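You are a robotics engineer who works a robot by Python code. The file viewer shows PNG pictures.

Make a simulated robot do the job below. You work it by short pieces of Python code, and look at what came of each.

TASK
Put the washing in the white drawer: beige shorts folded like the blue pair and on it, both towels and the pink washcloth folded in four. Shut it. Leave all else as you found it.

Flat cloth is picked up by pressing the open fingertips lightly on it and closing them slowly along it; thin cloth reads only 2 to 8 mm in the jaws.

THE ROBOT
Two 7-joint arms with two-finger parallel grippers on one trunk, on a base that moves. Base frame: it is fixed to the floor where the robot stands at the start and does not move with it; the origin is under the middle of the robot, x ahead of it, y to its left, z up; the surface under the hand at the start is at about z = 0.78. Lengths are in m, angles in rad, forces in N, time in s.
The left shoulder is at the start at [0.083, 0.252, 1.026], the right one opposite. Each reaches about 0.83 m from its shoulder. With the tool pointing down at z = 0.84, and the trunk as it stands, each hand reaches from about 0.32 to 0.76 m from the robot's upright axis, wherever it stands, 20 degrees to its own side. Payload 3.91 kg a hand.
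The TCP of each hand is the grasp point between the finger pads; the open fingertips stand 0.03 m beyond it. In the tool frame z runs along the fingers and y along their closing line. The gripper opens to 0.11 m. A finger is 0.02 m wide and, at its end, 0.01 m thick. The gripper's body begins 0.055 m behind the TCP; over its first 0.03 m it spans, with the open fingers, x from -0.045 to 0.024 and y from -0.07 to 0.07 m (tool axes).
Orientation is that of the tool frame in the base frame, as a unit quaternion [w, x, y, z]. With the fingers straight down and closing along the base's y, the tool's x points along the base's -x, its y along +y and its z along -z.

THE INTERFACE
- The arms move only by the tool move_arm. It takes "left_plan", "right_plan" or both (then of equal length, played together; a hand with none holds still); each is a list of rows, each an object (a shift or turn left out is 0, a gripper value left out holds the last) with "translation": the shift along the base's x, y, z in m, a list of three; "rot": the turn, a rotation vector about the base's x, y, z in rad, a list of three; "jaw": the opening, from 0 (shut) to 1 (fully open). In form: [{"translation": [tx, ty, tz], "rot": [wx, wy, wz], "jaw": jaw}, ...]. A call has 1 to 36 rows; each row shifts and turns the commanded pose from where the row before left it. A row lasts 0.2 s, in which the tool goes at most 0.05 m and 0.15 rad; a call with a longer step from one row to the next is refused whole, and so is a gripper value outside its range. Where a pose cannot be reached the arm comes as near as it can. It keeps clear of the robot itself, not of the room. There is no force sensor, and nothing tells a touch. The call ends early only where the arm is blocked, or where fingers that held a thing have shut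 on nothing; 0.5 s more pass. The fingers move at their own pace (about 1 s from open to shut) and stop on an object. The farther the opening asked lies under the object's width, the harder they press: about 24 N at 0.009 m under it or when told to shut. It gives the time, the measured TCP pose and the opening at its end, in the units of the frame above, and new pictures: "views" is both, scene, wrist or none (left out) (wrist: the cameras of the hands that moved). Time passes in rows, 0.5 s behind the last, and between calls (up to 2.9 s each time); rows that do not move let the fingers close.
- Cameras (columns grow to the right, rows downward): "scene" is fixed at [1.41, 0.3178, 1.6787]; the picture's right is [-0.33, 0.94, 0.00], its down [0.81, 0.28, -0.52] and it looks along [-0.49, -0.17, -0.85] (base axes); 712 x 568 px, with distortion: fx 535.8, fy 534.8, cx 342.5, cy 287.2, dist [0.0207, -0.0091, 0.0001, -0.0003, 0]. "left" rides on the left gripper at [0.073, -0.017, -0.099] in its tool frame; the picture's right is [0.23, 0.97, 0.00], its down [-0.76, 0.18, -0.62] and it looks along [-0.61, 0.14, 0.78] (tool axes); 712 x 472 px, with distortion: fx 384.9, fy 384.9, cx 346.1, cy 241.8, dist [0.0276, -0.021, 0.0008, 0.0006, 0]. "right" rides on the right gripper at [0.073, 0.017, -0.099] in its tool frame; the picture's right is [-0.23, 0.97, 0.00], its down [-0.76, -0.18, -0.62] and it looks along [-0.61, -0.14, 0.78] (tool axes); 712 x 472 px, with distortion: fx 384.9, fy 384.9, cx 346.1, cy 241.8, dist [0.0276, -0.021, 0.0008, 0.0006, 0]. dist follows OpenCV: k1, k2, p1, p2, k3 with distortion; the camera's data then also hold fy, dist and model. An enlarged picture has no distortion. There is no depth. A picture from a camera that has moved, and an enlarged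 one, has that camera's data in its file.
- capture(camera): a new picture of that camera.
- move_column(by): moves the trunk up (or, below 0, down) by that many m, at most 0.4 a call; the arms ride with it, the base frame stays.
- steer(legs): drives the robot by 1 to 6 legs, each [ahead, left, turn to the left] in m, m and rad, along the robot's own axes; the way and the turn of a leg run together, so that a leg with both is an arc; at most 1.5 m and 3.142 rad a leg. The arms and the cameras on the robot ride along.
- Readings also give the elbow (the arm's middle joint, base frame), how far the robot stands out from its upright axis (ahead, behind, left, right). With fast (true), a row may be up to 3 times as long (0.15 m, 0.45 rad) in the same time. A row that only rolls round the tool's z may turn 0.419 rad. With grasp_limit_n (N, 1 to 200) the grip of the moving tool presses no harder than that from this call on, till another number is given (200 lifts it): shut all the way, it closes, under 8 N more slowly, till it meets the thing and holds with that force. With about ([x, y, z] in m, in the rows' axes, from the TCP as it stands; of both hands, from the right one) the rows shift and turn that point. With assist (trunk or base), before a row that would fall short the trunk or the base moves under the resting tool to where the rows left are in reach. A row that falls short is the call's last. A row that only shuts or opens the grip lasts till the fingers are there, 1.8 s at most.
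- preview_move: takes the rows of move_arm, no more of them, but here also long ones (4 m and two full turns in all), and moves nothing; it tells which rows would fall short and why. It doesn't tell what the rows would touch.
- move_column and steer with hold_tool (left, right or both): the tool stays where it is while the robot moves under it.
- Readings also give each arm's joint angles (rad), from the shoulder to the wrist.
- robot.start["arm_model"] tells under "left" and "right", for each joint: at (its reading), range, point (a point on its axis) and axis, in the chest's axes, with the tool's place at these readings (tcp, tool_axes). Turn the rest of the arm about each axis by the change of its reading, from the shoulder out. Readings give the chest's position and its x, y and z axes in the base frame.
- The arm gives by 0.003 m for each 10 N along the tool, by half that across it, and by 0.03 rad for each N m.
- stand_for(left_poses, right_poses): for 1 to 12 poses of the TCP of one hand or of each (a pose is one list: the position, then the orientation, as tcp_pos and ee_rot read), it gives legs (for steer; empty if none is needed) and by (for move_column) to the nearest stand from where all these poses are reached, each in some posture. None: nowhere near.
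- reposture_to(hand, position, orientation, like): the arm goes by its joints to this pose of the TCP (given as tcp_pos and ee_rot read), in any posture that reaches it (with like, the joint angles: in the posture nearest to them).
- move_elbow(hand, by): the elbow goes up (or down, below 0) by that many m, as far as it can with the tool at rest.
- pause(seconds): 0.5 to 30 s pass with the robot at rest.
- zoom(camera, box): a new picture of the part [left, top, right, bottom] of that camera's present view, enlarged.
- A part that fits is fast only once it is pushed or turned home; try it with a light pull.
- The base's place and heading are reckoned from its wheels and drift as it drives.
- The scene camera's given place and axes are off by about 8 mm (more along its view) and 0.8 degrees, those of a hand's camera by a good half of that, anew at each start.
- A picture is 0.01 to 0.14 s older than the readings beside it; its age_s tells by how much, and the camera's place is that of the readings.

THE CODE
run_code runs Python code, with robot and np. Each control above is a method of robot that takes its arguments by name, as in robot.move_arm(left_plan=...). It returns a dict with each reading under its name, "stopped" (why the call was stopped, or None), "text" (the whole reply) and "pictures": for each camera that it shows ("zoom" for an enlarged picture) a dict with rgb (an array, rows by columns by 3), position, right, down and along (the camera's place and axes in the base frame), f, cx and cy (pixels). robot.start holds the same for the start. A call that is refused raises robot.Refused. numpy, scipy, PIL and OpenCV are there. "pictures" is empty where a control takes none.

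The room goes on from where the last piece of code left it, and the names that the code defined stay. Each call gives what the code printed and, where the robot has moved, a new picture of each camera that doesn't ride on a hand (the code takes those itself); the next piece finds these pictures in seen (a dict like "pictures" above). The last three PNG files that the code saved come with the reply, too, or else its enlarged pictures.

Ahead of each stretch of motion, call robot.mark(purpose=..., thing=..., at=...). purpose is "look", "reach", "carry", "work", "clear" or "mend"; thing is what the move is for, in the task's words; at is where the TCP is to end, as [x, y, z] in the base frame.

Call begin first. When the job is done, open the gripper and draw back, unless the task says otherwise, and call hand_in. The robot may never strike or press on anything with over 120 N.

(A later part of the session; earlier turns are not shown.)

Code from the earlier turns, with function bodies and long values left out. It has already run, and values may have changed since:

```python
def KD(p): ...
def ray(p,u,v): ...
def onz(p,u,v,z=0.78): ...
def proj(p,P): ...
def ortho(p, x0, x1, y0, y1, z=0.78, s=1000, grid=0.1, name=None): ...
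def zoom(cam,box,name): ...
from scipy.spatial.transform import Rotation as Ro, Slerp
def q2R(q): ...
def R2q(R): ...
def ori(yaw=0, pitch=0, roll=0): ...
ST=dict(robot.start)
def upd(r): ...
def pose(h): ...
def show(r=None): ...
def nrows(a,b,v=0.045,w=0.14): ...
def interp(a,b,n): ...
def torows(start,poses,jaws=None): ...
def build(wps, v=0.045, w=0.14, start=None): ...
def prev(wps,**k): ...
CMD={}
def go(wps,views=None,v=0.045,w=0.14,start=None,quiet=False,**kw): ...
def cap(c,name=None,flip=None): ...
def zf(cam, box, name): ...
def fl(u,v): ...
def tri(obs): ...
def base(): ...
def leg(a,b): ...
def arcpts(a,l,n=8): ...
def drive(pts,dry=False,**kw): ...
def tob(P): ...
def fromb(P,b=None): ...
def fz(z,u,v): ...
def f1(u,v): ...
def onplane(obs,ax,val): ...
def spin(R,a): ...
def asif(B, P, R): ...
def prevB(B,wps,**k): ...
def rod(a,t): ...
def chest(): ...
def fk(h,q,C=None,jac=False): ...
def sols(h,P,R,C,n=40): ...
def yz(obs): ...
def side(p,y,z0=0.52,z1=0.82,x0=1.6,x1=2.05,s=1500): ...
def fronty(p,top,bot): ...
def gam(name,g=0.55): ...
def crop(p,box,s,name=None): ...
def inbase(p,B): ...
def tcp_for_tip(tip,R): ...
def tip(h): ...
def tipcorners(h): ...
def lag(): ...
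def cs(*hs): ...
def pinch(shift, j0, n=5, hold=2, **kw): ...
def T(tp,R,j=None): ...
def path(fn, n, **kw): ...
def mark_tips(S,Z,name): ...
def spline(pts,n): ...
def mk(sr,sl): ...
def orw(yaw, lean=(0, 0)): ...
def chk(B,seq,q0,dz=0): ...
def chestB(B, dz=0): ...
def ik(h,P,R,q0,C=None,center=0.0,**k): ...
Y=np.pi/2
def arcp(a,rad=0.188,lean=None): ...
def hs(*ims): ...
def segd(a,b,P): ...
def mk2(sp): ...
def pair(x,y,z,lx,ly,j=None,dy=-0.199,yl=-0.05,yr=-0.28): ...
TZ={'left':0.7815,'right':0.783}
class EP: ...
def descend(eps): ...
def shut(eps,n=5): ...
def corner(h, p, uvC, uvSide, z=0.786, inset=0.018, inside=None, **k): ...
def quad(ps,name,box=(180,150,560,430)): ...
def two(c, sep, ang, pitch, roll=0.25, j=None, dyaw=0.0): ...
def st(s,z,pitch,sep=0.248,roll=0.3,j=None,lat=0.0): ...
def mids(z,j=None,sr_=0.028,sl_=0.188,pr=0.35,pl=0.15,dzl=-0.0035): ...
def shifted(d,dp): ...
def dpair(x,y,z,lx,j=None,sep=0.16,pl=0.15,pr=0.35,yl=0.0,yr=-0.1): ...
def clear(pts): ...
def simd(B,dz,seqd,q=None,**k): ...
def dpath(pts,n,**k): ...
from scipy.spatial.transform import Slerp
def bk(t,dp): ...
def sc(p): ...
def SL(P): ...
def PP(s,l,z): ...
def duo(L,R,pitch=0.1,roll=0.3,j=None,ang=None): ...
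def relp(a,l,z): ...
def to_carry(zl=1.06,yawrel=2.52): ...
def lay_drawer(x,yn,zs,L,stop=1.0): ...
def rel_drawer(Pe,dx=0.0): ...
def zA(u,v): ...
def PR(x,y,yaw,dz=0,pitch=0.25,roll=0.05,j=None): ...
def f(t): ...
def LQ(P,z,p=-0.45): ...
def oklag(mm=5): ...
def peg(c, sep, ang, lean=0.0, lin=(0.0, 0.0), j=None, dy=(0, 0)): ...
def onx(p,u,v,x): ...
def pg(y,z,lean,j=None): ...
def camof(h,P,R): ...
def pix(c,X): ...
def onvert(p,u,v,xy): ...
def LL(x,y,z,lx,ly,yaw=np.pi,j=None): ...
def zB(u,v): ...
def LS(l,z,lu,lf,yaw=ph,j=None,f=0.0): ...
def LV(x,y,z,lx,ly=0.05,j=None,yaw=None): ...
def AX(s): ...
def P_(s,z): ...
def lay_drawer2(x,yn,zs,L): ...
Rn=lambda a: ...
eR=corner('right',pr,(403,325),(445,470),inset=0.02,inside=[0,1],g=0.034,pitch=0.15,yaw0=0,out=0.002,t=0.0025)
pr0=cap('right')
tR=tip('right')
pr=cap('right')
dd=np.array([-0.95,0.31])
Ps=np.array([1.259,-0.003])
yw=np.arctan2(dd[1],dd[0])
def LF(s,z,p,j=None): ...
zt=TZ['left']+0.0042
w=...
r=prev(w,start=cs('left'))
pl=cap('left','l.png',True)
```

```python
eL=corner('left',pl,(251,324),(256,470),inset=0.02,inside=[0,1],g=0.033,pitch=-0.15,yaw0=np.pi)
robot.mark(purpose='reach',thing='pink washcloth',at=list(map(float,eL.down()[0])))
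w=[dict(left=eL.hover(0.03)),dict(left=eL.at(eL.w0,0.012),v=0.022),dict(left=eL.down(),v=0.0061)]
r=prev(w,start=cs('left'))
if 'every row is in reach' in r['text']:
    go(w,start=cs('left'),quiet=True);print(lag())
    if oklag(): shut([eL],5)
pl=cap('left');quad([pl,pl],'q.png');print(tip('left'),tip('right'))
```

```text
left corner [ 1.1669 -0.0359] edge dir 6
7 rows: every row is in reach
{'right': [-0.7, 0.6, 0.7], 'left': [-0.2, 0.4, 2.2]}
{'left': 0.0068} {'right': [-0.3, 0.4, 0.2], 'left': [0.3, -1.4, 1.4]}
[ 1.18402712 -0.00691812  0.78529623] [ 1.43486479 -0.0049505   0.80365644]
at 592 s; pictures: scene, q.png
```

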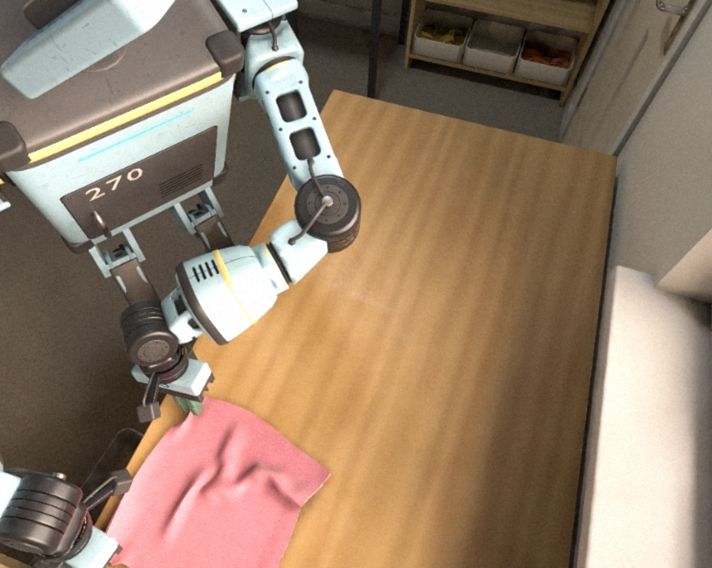

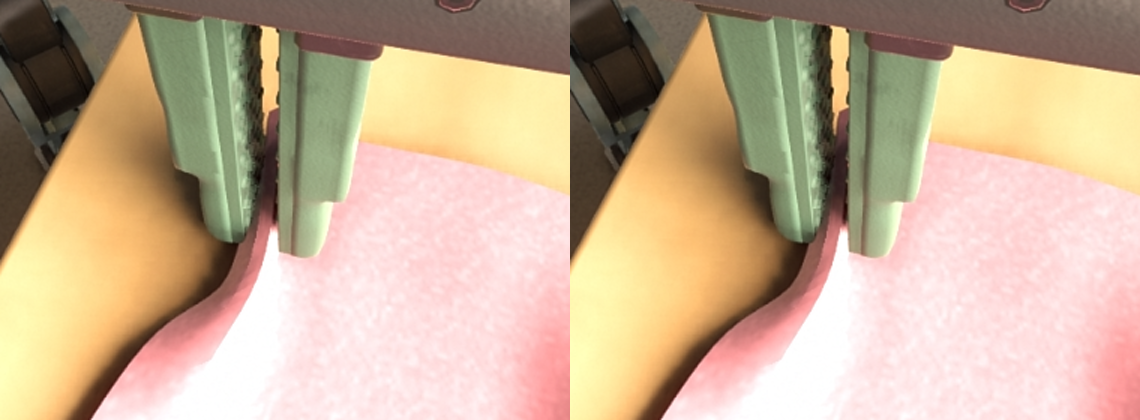

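```python
tL,tR=tip('left'),tip('right');c_=(tL+tR)/2
pts=[[c_[0],c_[1]+0.003,0.805,0.251,0.008,0.14,0.15,0.15,0.1],[1.295,0.03,0.87,0.25,-0.03,0.12,0.15,0.1,0.04],[1.24,0.08,0.98,0.25,-0.12,0.12,0.14,0.02,0],[1.14,0.11,1.08,0.25,-0.26,0.15,0.12,-0.08,0],[1.03,0.12,1.115,0.25,-0.35,0.15,0.12,-0.12,0]]
sp=spline(pts,0)
w=[(lambda a:peg(a[:3],a[3],a[4],a[5],(a[6],a[7]),dy=(a[8],0)))(sp(0))]+path(lambda t:(lambda a:peg(a[:3],a[3],a[4],a[5],(a[6],a[7]),dy=(a[8],0)))(sp(t)),16)
r=prev(w,start=cs())
robot.mark(purpose='carry',thing='pink washcloth',at=[1.03,0.12,1.145])
if 'every row is in reach' in r['text']:
    r=go(w[:5],start=cs(),quiet=True);print(ST['left_width'],ST['right_width'])
    if min(ST['left_width'],ST['right_width'])>0.0015:
        r=go(w[5:],start=cs());print(lag())
pl=cap('left','l.png',True);pr=cap('right','r.png',True);z=zoom('scene',[200,170,450,470],'z.png');zs=sc(z)
```

```text
17 rows: every row is in reach
0.0064 0.0028
left [0.9074 0.161  1.1437] z [ 0.16  0.1  -0.98] y [-0.33 -0.93 -0.15] w 0.0064 elbow [0.604, 0.2231, 1.211] q [2.189, 0.829, -1.178, 2.152, -1.316, 1.813, -0.01]
right [1.1484 0.0734 1.1443] z [-0.06  0.18 -0.98] y [0.34 0.93 0.14] w 0.0028 elbow [1.372, -0.156, 1.221] q [2.185, 0.464, -1.243, 1.848, -1.396, 1.752, -0.325]
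t 596.8 base [0.8613, -0.2766, 1.04] out [0.5, 0.28, 0.55, 0.44] chest [0.8856, -0.2419, 1.1641] [-0.417, 0.097]
{'right': [-0.8, 1.7, -0.1], 'left': [-0.3, 1.1, -0.7]}
at 598 s; pictures: scene, l.png, r.png, z.png
```

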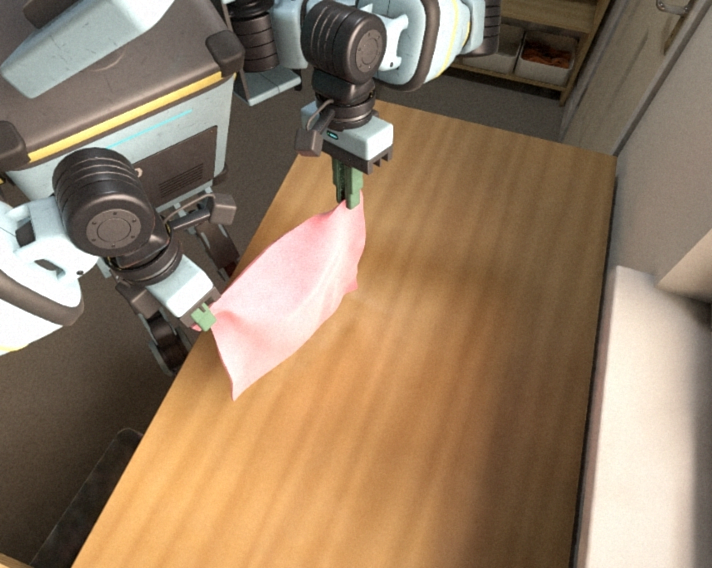

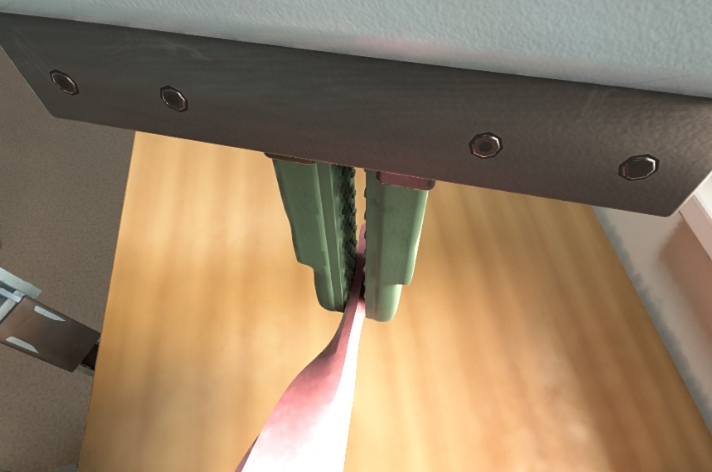

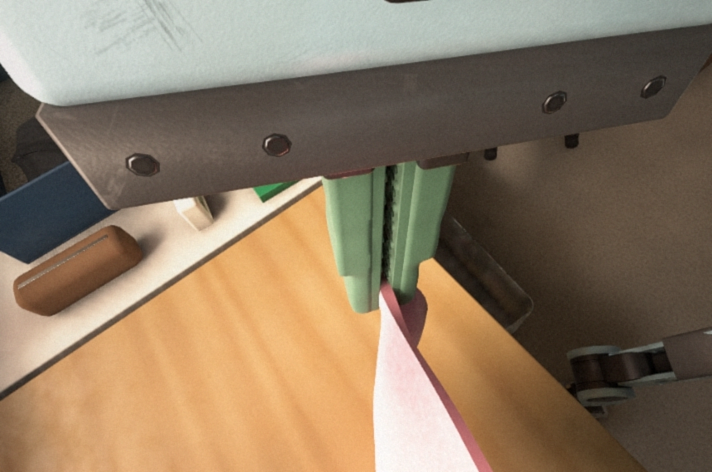

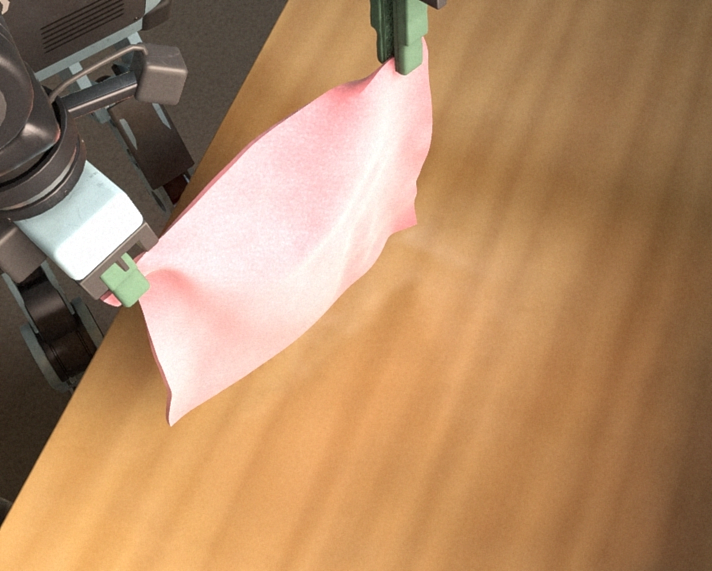

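```python
an=-0.35;nn=np.array([-np.sin(an),np.cos(an)]);ee=np.array([np.cos(an),np.sin(an)]);Oc=np.array([1.03,0.12])
def PG(s,z,lean,j=None,l=0.0,sep=0.25,da=0.0): return peg([*(Oc+s*nn+l*ee),z],sep,an+da,lean,(0.12,-0.12),j)
sp=spline([[0,1.115,0.15],[0.012,1.085,0.15],[0.045,1.05,0.15],[0.10,1.01,0.15],[0.17,0.96,0.18],[0.245,0.915,0.22]],0)
w=path(lambda t:PG(*sp(t)),14)
r=prev(w,start=cs())
robot.mark(purpose='work',thing='pink washcloth',at=[*map(float,Oc+0.08*nn),0.82])
if 'every row is in reach' in r['text']:
    r=go(w,start=cs(),quiet=True);print(lag(),ST['left_width'],ST['right_width'])
pl=cap('left','l.png',True);pr=cap('right','r.png',True);z=zoom('scene',[220,240,470,500],'z.png');zs=sc(z)
```

```text
14 rows: every row is in reach
{'right': [-1.3, 0.7, 0.0], 'left': [-0.9, 1.2, -1.3]} 0.0064 0.0028
at 605 s; pictures: scene, l.png, r.png, z.png
```

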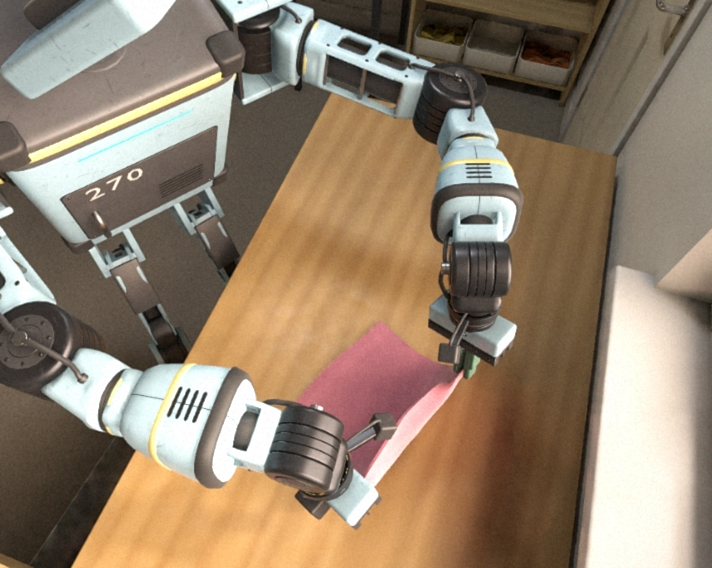

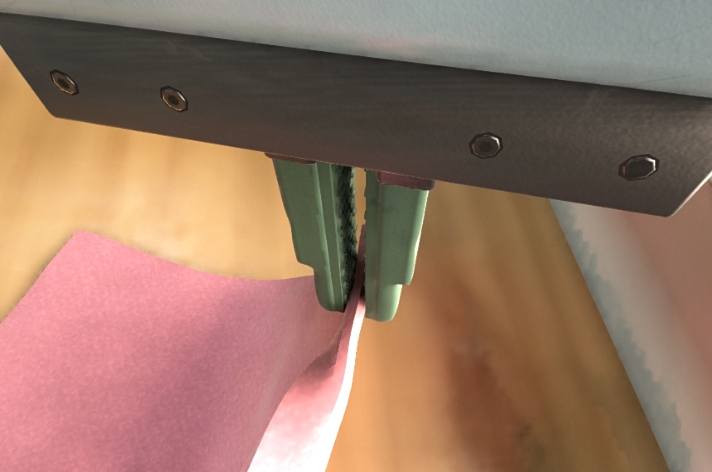

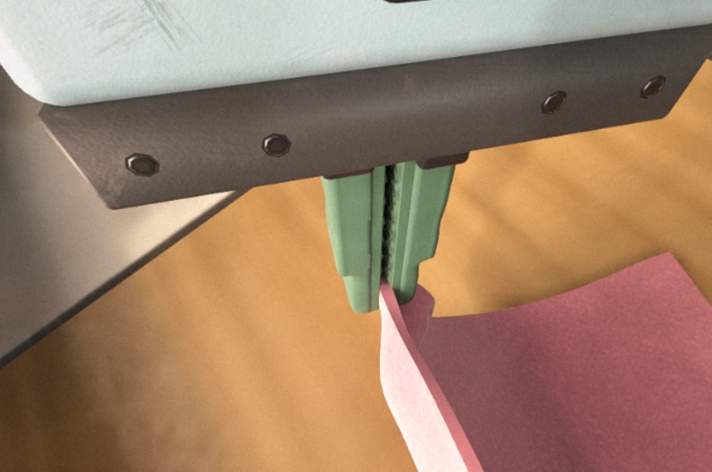

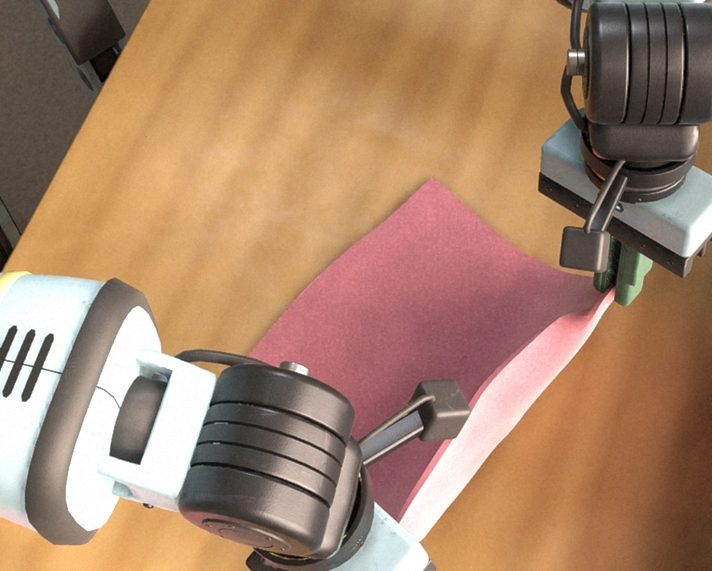

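```python
def SLp(P): d=np.array(P)[:2]-Oc;return np.array([d@nn,d@ee])
cl=SLp(onz(pl,*fl(78,230),0.785));cr=SLp(onz(pr,*fl(670,252),0.786));print(cl,cr)
cm=(cl+cr)/2;da=np.arctan2(cr[0]-cl[0],cr[1]-cl[1]);print(cm,da)
sp=spline([[0.245,0.915,0.22,0,0],[0.20,0.922,0.2,cm[1]*0.3,da*0.3],[0.155,0.91,0.22,cm[1]*0.6,da*0.6],[cm[0]+0.06,0.88,0.3,cm[1],da],[cm[0]+0.028,0.848,0.36,cm[1],da],[cm[0]+0.014,0.825,0.38,cm[1],da]],0)
w=path(lambda t:(lambda a:PG(*a[:3],l=a[3],da=a[4]))(sp(t)),11)
r=prev(w,start=cs())
if 'every row is in reach' in r['text']:
    r=go(w,start=cs(),quiet=True);print(lag(),ST['left_width'],ST['right_width'])
pl=cap('left','l.png',True);pr=cap('right','r.png',True);z=zoom('scene',[240,260,480,500],'z.png');zs=sc(z)
```

```text
[ 0.05671243 -0.15664288] [0.05442595 0.13594717]
[ 0.05556919 -0.01034786] -0.007814456365456442
11 rows: every row is in reach
{'right': [-1.3, 0.9, -0.4], 'left': [-0.6, 0.9, -1.0]} 0.0064 0.0028
at 608 s; pictures: scene, l.png, r.png, z.png
```

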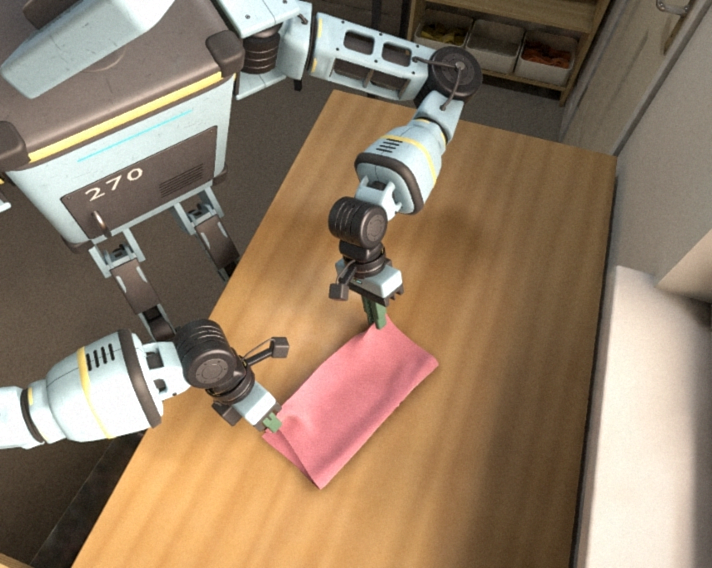

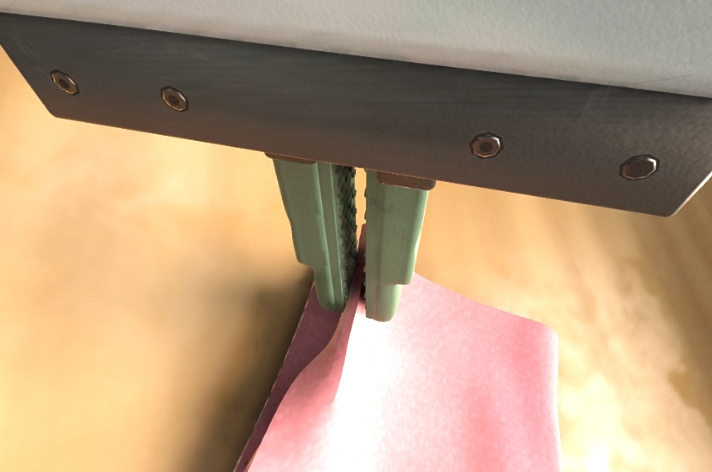

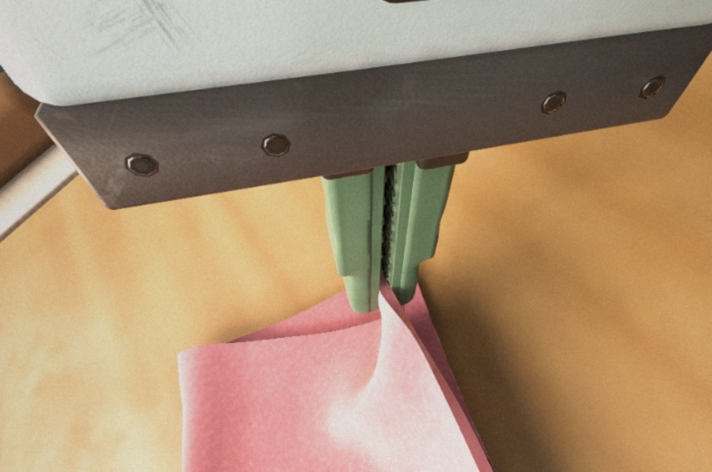

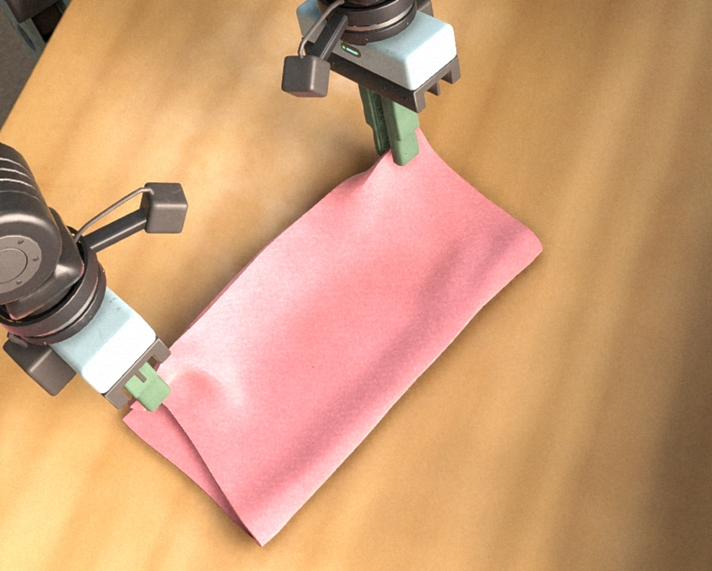

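```python
a=SLp(onz(pl,*fl(310,290),0.785));b_=SLp(onz(pr,*fl(422,287),0.786));print(a,b_,SLp(onz(pl,*fl(556,328),0.793)),SLp(onz(pr,*fl(179,353),0.793)))
se=(a[0]+b_[0])/2;lc=cm[1]+0.003
def pg(ds,z,lean,j=None): return PG(se+ds,z,lean,j,l=lc,sep=0.251,da=0.0)
w=[dict(pg(0.014,0.808,0.35),v=0.018),dict(pg(0.017,0.7945,0.3),v=0.015),pg(0.013,0.7945,0.22,0.16),pg(0.005,0.795,0.16,0.25),pg(-0.006,0.7965,0.12),pg(-0.02,0.798,0.08),pg(-0.032,0.805,0.05),pg(-0.038,0.85,0.05,0.45)]
yv=an+Y
Pl=Oc+(se+0.07)*nn-0.14*ee
wl=dict(left=T([*(Pl-0.04*nn),0.885],ori(yv+0.85,0.05),0.5),right=T([1.22,0.06,0.93],ori(0.1,0.1),0.4))
wl2=dict(left=T([*Pl,0.86],ori(yv,0.05)),right=T([1.33,0.0,1.0],ori(0.7,0.1)))
r=prev(w+[wl,wl2],start=cs())
if 'every row is in reach' in r['text']:
    r=go(w,start=cs(),quiet=True)
    robot.mark(purpose='reach',thing='pink washcloth',at=[*map(float,Pl),0.815])
    r=go([wl,wl2],start=cs(),quiet=True);print(lag())
pl=cap('left','l.png',True);z=zoom('scene',[240,280,470,510],'z.png');zs=sc(z)
```

```text
[ 0.05537065 -0.14029282] [0.05114744 0.11826916] [ 0.18619455 -0.16436126] [0.18072664 0.12924745]
22 rows: every row is in reach
{'right': [-0.8, 1.3, 0.0], 'left': [-0.4, 1.9, -1.9]}
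at 614 s; pictures: scene, l.png, z.png
```

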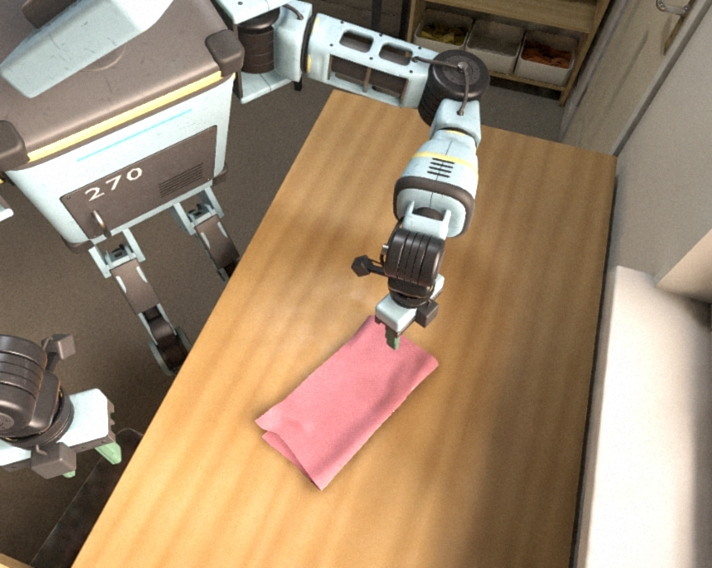

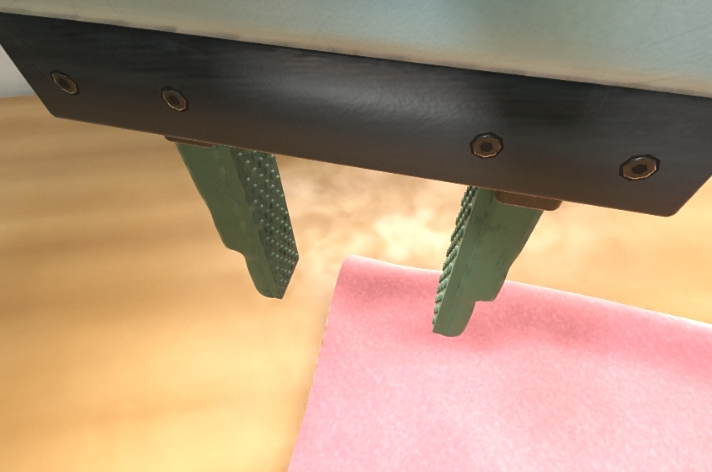

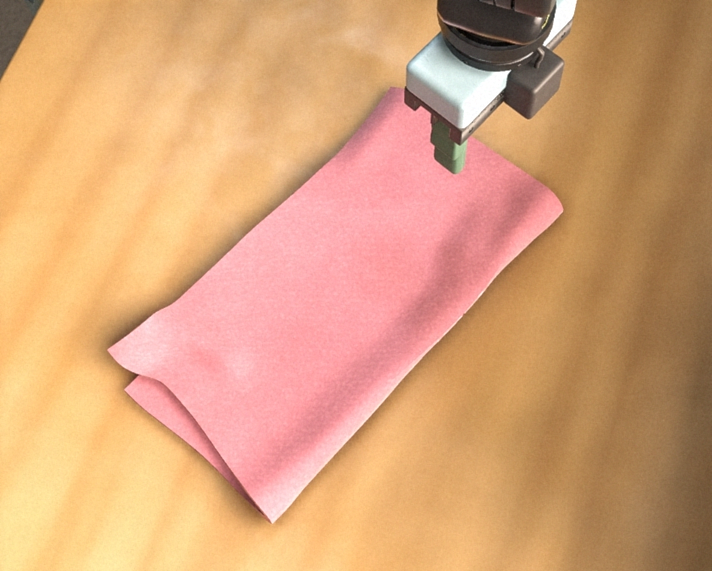

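```python
fc=onz(pl,*fl(349,257),0.793);off=np.array([*(fc-onz(z,563,208,0.793))[:2],0]);print(off);zs=sc(z)
for n_,uv,z_ in [('L near',(392,88),0.789),('L fold',(563,208),0.793),('R top',(107,350),0.79),('R low',(125,390),0.785),('R fold',(273,523),0.79),('mid near',(250,232),0.788),('mid fold',(425,360),0.793)]: print(n_,SLp(onz(zs,*uv,z_)).round(3))
for uv in [(349,257),(326,325),(305,410),(289,470)]: print(SLp(onz(pl,*fl(*uv),0.79)).round(3))
sc_=(SLp(onz(zs,392,88,0.789))[0]+SLp(fc)[0])/2+0.002
e=EP('left',Oc+sc_*nn+SLp(onz(pl,*fl(312,380),0.79))[1]*ee,an,g=0.048,t=0.0065,out=0.009,pitch=0.05,wend=0.011);print(sc_,e.E)
robot.mark(purpose='reach',thing='pink washcloth',at=list(map(float,e.down()[0])))
go([dict(left=e.hover(0.03))],start=cs('left'),quiet=True)
descend([e]);print(lag())
pl0=cap('left')
if oklag(): shut([e],6)
pl=cap('left');quad([pl0,pl],'q.png',(150,150,600,472))
```

```text
[-0.05556853 -0.00397311  0.        ]
L near [ 0.027 -0.165]
L fold [ 0.183 -0.164]
R top [0.002 0.117]
R low [0.029 0.128]
R fold [0.162 0.13 ]
mid near [ 0.021 -0.009]
mid fold [ 0.174 -0.013]
[ 0.185 -0.165]
[ 0.138 -0.165]
[ 0.094 -0.162]
[ 0.069 -0.161]
0.10733934883785107 [0.9132544  0.27688252]
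{'right': [-0.8, 0.9, 0.1], 'left': [0.1, 1.8, 1.5]}
{'left': 0.0084} {'right': [-1.1, 1.1, 0.0], 'left': [-2.3, 3.3, 1.1]}
at 617 s; pictures: scene, q.png
```

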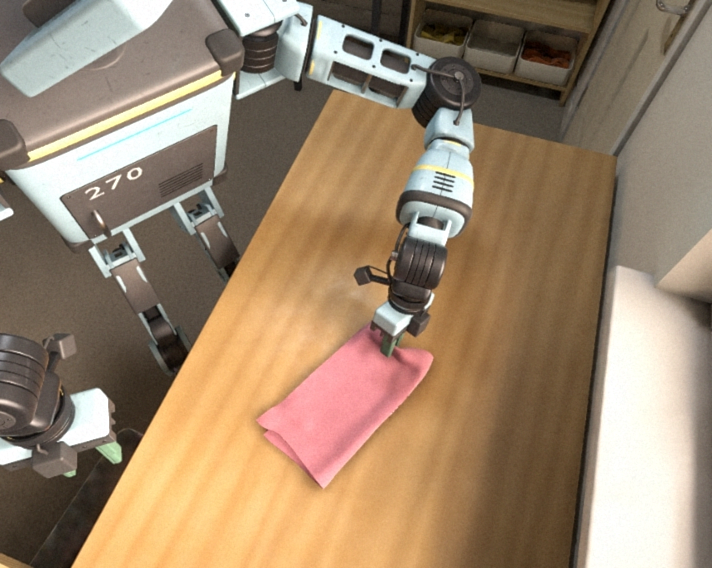

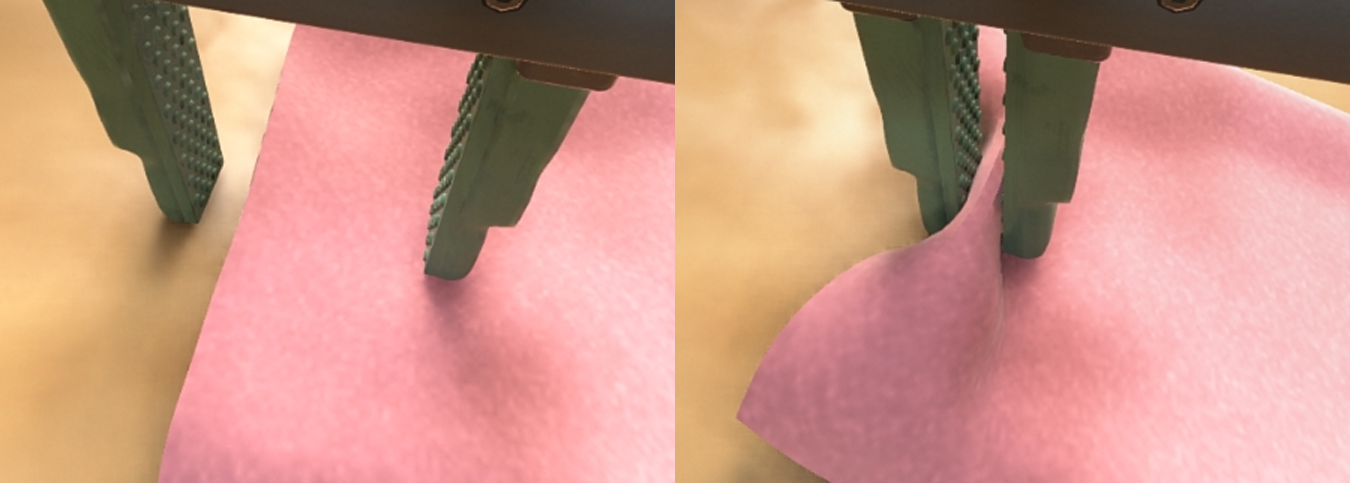

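```python
CMD['left']=pose('left');t0=tip('left');print(SLp(t0))
def LP(l,z,lu,j=None,s=0.106,lf=0.05): return dict(left=T([*(Oc+s*nn+l*ee),z],orw(yv,tuple(lu*ee+lf*nn)),j))
l0=SLp(t0)[1]
sp=spline([[l0,0.79,0.42],[l0+0.012,0.83,0.3],[l0+0.05,0.865,0.15],[-0.01,0.875,0.0],[0.035,0.862,-0.15],[0.062,0.835,-0.28]],0)
w=path(lambda t:LP(*sp(t)),12)
r=prev(w,start=cs('left'))
robot.mark(purpose='work',thing='pink washcloth',at=[*map(float,Oc+0.106*nn+0.075*ee),0.825])
if 'every row is in reach' in r['text']:
    go(w[:4],start=cs('left'),quiet=True);print(ST['left_width'],lag())
pl=cap('left','l.png',True);z=zoom('scene',[240,280,470,510],'z.png');zs=sc(z)
```

```text
[ 0.10970849 -0.12417798]
12 rows: every row is in reach
0.008 {'right': [-0.5, 1.6, -0.3], 'left': [2.5, -1.7, -2.1]}
at 619 s; pictures: scene, l.png, z.png
```

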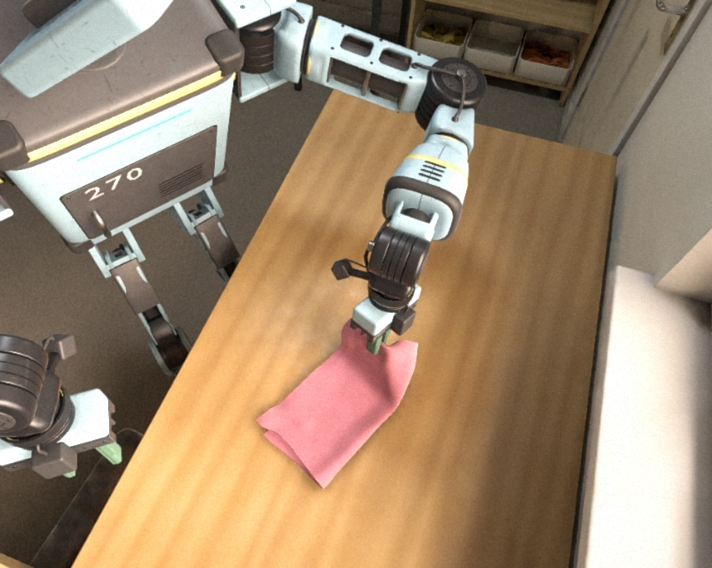

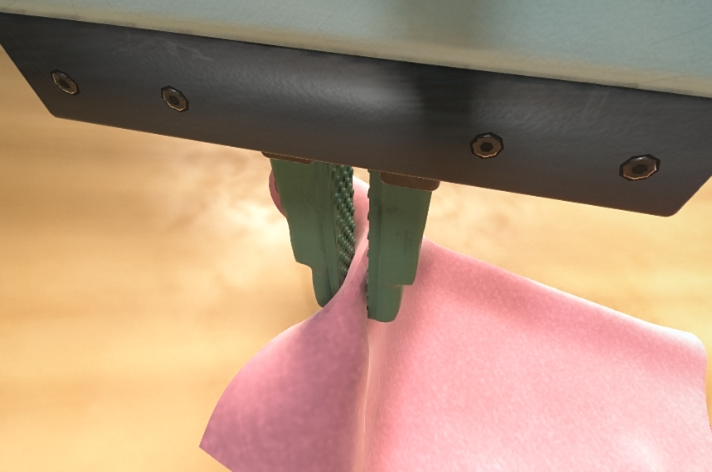

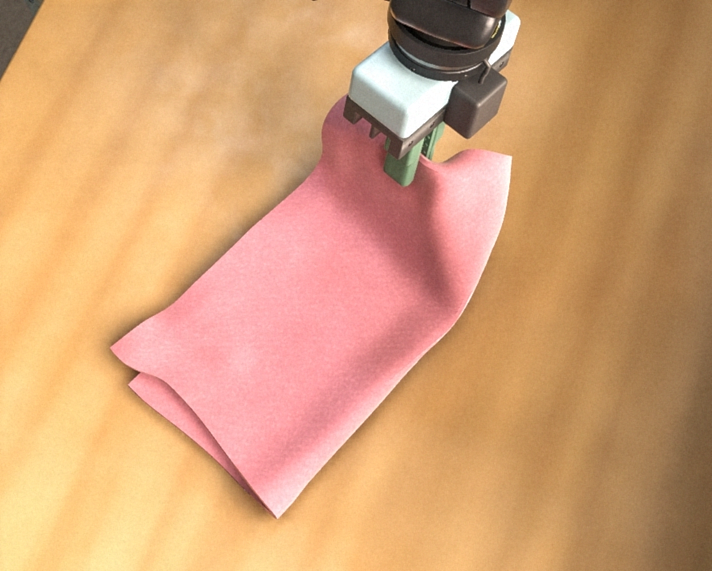

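```python
go(w[4:],start=cs('left'),quiet=True);print(ST['left_width'],lag())
pl=cap('left','l.png',True);z=zoom('scene',[230,330,430,510],'z.png');zs=sc(z)
```

```text
0.0076 {'right': [-0.3, 1.4, -0.3], 'left': [2.4, -2.0, -3.1]}
at 621 s; pictures: scene, l.png, z.png
```

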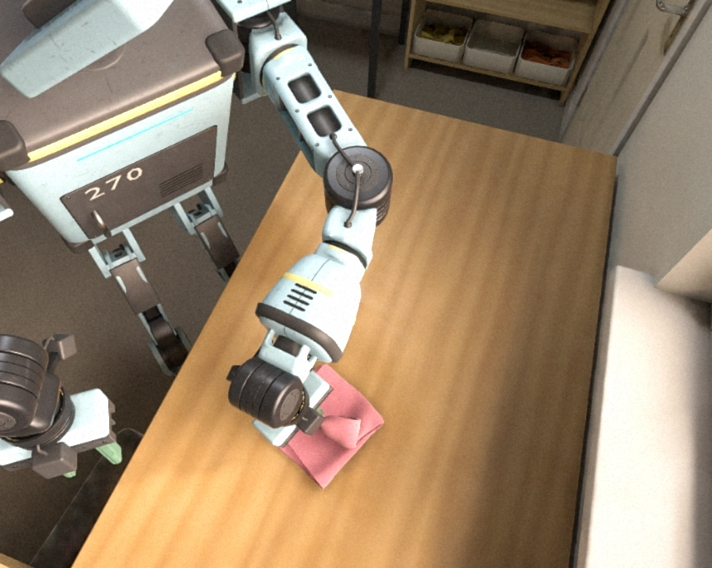

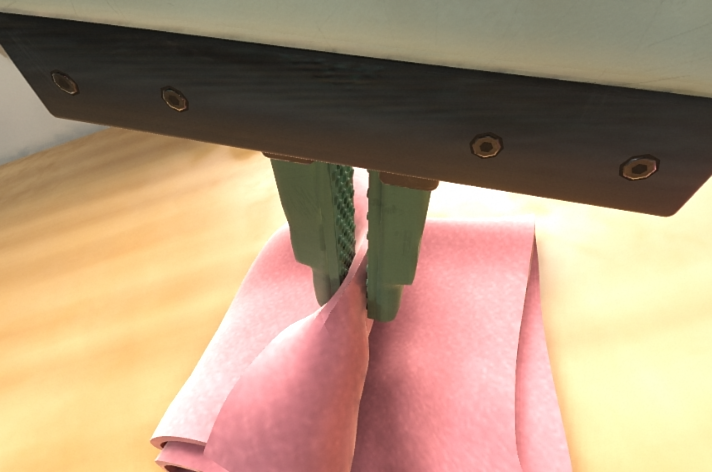

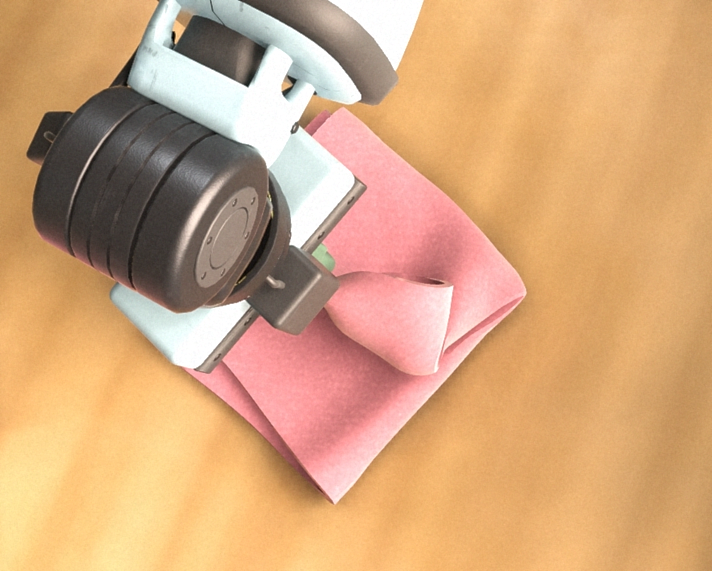

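```python
for uv,z_ in [((534,222),0.79),((548,340),0.785),((570,470),0.785),((516,390),0.79),((152,440),0.80),((280,228),0.80)]: print(SLp(onz(pl,*fl(*uv),z_)).round(3))
lb=SLp(onz(pl,*fl(552,365),0.785))[1];sf=SLp(onz(pl,*fl(534,222),0.79))[0]
err=np.array(lag()['left'])/1000;CMD['left']=(CMD['left'][0]+err,CMD['left'][1])
Ec=Oc+(sf-0.076)*nn+lb*ee
e4=EP('left',Ec,an+np.pi,g=0.052,t=0.003,out=0.009,pitch=0.05,tz=TZ['left']+0.011,press=0.0);print(e4.yaw,yv,SLp(e4.at(0.01)[0]))
w=[dict(left=e4.at(0.010,0.02),v=0.015),dict(left=e4.at(0.010,0.001),v=0.01)]+[dict(left=e4.at(x,0.001,x/0.11)) for x in (0.022,0.034,0.046,0.058)]
r=prev(w,start=cs('left'))
if 'every row is in reach' in r['text']:
    go(w,start=cs('left'),quiet=True);print(ST['left_width'],lag())
pl=cap('left','l.png',True);z=zoom('scene',[230,330,430,510],'z.png');zs=sc(z)
```

```text
[0.177 0.129]
[0.113 0.132]
[0.066 0.135]
[0.088 0.118]
[ 0.045 -0.023]
[ 0.166 -0.014]
1.220796326794897 1.2207963267948965 [0.09967224 0.08924281]
8 rows: every row is in reach
0.0582 {'right': [-0.8, 1.6, -0.2], 'left': [-0.9, 0.8, 0.9]}
at 623 s; pictures: scene, l.png, z.png
```

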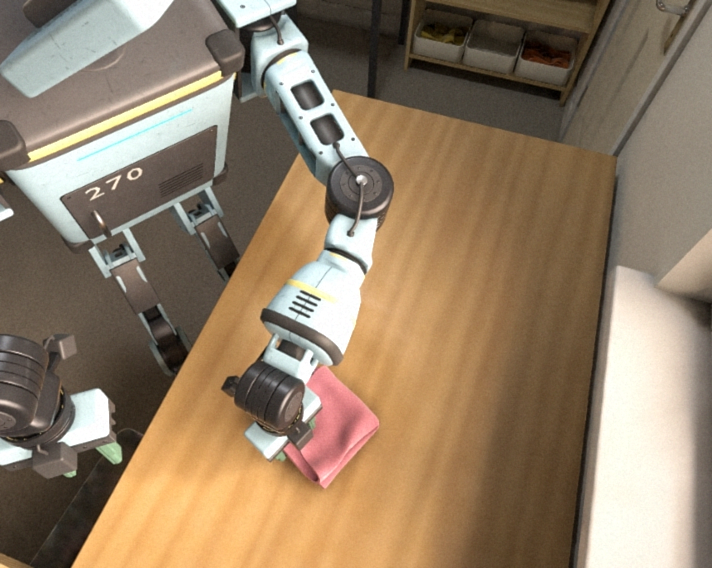

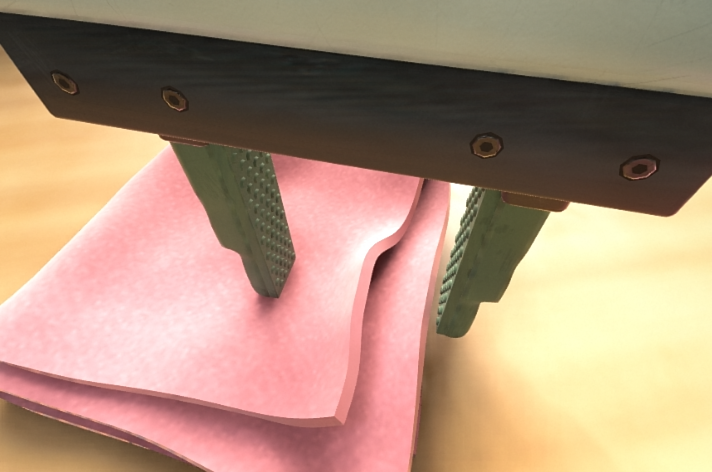

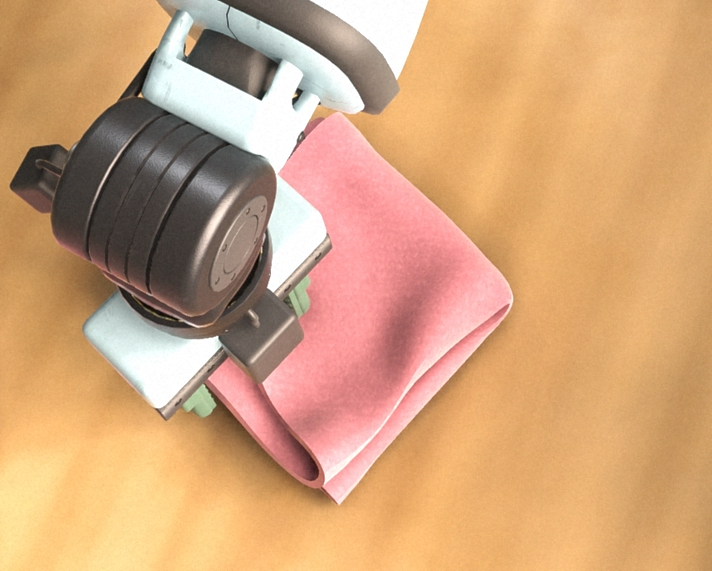

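```python
e4b=EP('left',Ec,an+np.pi,g=0.06,t=0.011,out=0.009,pitch=0.05,wend=0.016,press=0.0015)
hv=e4b.hover(0.045)
go([dict(left=(hv[0]-np.array([*(0.012*nn),0]),hv[1],hv[2]),v=0.025)],start=cs('left'),quiet=True)
pl2=cap('left','l.png',True);zf('left',[150,260,480,472],'z2.png');z=zoom('scene',[230,330,430,510],'z.png');zs=sc(z)
```

```text
at 624 s; pictures: scene, l.png, z2.png, z.png
```

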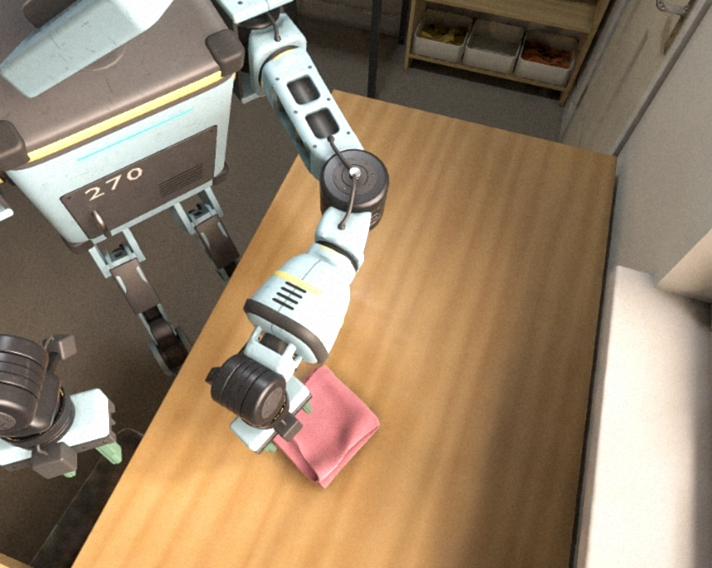

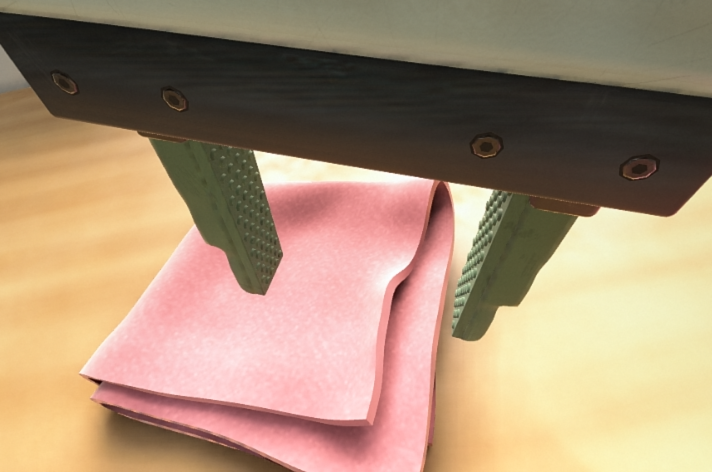

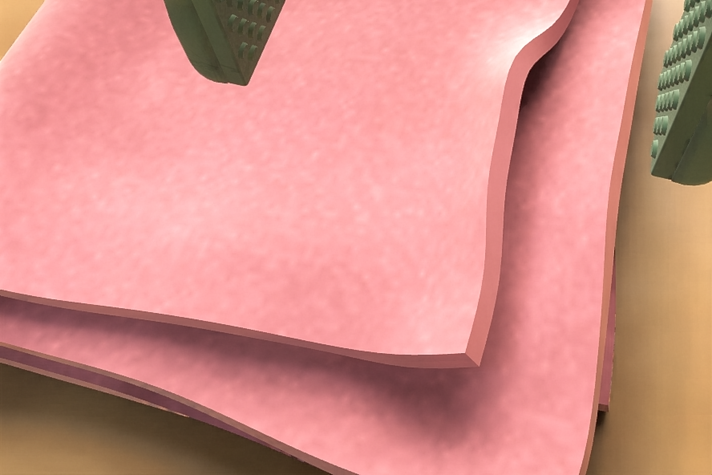

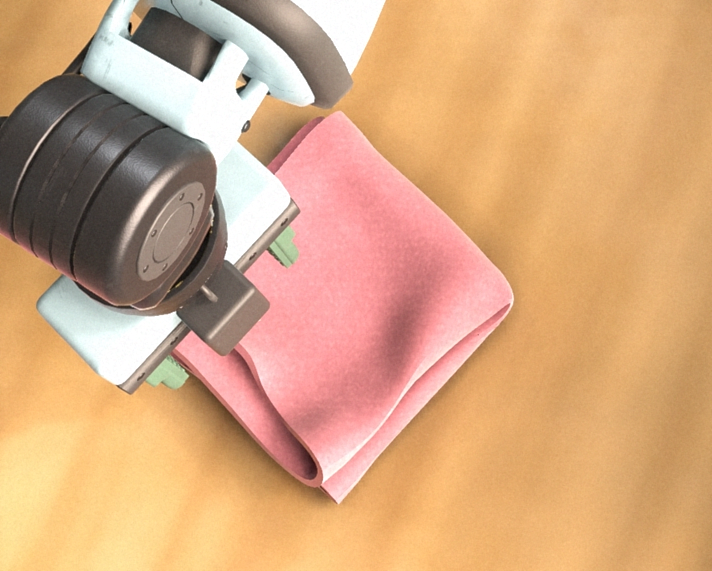

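```python
t_=tri([(pl,*fl(340,424)),(pl2,*fl(371,424))]);print(t_,SLp(t_[0]))
for n_,uv,z_ in [('top',(371,424),0.803),('bottom',(432,450),0.785),('2nd edge',(423,470),0.795),('2nd side',(305,470),0.795),('2nd side2',(200,430),0.795),('top nose',(80,376),0.8),('inner nose',(92,398),0.795)]: print(n_,SLp(onz(pl2,*fl(*uv),z_)).round(3))
```

```text
(array([1.14977938, 0.14238174, 0.75250427]), [0.0005, 0.0005]) [0.06209688 0.10484283]
top [0.048 0.114]
bottom [0.049 0.136]
2nd edge [0.039 0.133]
2nd side [0.031 0.092]
2nd side2 [0.036 0.045]
top nose [ 0.045 -0.02 ]
inner nose [ 0.038 -0.012]
at 624 s; pictures: none, as the robot has not moved
```

```python
e4b=EP('left',Oc+0.103*nn+0.135*ee,an+np.pi,g=0.057,t=0.011,out=0.008,pitch=0.05,wend=0.016,press=0.002)
robot.mark(purpose='reach',thing='pink washcloth',at=list(map(float,e4b.down()[0])))
descend([e4b]);print(lag())
pl0=cap('left')
if oklag(): shut([e4b],7)
pl=cap('left');quad([pl0,pl],'q.png',(150,150,600,472));z=zoom('scene',[230,330,430,510],'z.png')
```

```text
{'right': [-0.8, 1.3, 0.0], 'left': [-0.6, -0.1, 2.5]}
{'left': 0.0146} {'right': [-0.8, 1.1, -0.1], 'left': [0.2, -0.5, 2.5]}
at 627 s; pictures: scene, q.png, z.png
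```

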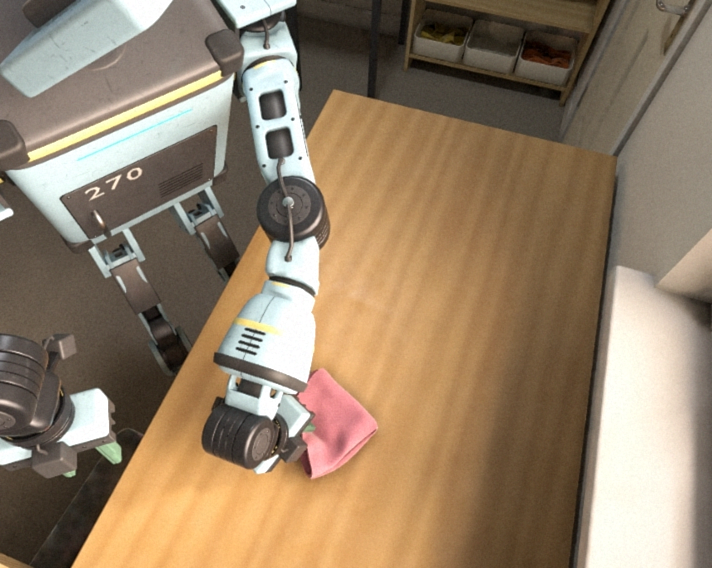

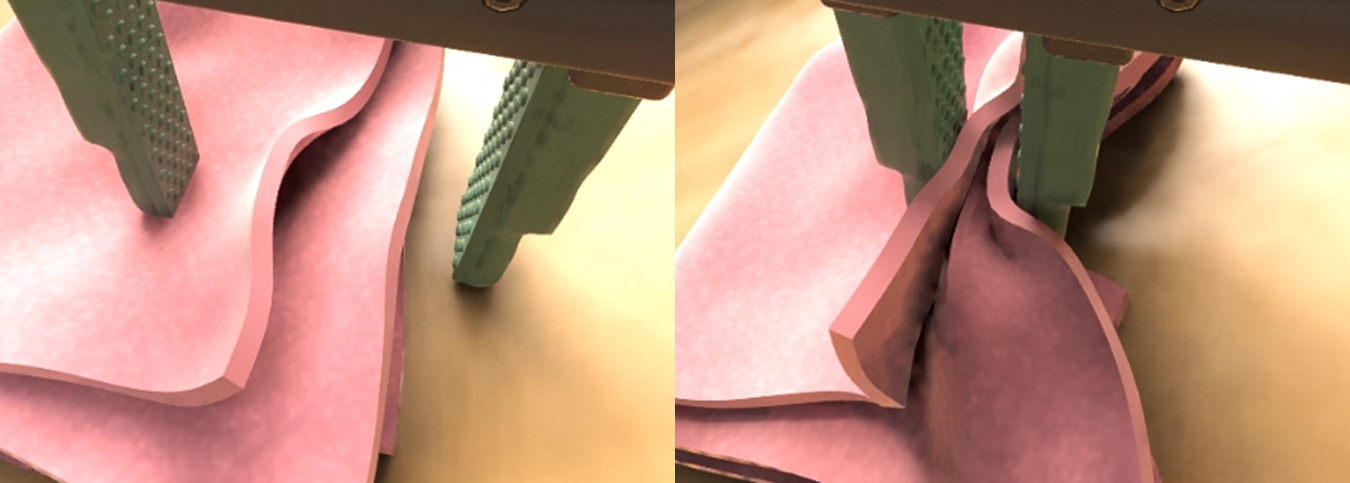

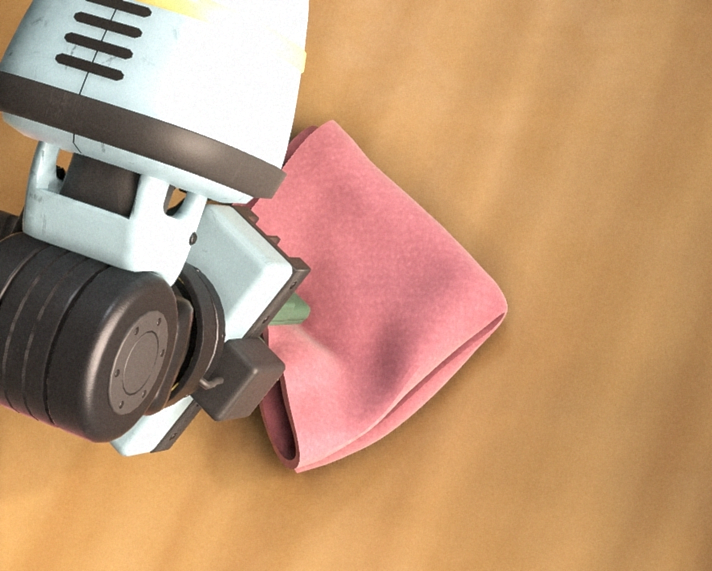

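```python
t0=tip('left');y0=e4b.yaw;b=base();y1=b[2]+2.53;pc=relp(0.53,0.24,0.97);ax=ee
def P_(s,z): return [*(t0[:2]-s*ax),z]
sp=spline([[*P_(0,0.793),0.45,y0],[*P_(0.012,0.835),0.35,y0],[*P_(0.04,0.88),0.2,y0],[*P_(0.075,0.925),0.05,y0+0.1],[*P_(0.11,0.955),0,y0+0.6],[*((np.array(P_(0.11,0.965))+pc)/2),0,(y0+0.6+y1)/2],[*pc,0,y1]],0)
ts=np.r_[np.linspace(0,3/6,7)[1:],np.linspace(3/6,4/6,5)[1:],np.linspace(4/6,1,13)[1:]]
pR0,RRa=CMD['right'];RRv=ori(b[2]+0.57,-0.18,0.43);pRv=relp(0.587,-0.054,1.06);sl=Slerp([0,1],Ro.concatenate([RRa,RRv]))
w=[]
for i,t in enumerate(ts):
    a=sp(t);s=np.clip((i-9)/12,0,1);s=s*s*(3-2*s)
    w.append(dict(left=T(a[:3],orw(a[4],tuple(-a[3]*ax))),right=(pR0+(pRv-pR0)*s,sl(s)),v=0.0499,w=0.149))
r=prev(w,start=cs())
robot.mark(purpose='carry',thing='pink washcloth',at=[1.64,-0.30,0.66])
if 'every row is in reach' in r['text']:
    r=go(w[:7],start=cs(),quiet=True);print(lag(),ST['left_width'])
    z=zoom('scene',[260,300,420,460],'z.png');pl=cap('left','l.png',True)
```

```text
28 rows: every row is in reach
{'right': [-0.6, 1.5, -0.2], 'left': [-0.9, 0.3, 0.8]} 0.0134
at 630 s; pictures: scene, z.png, l.png
```

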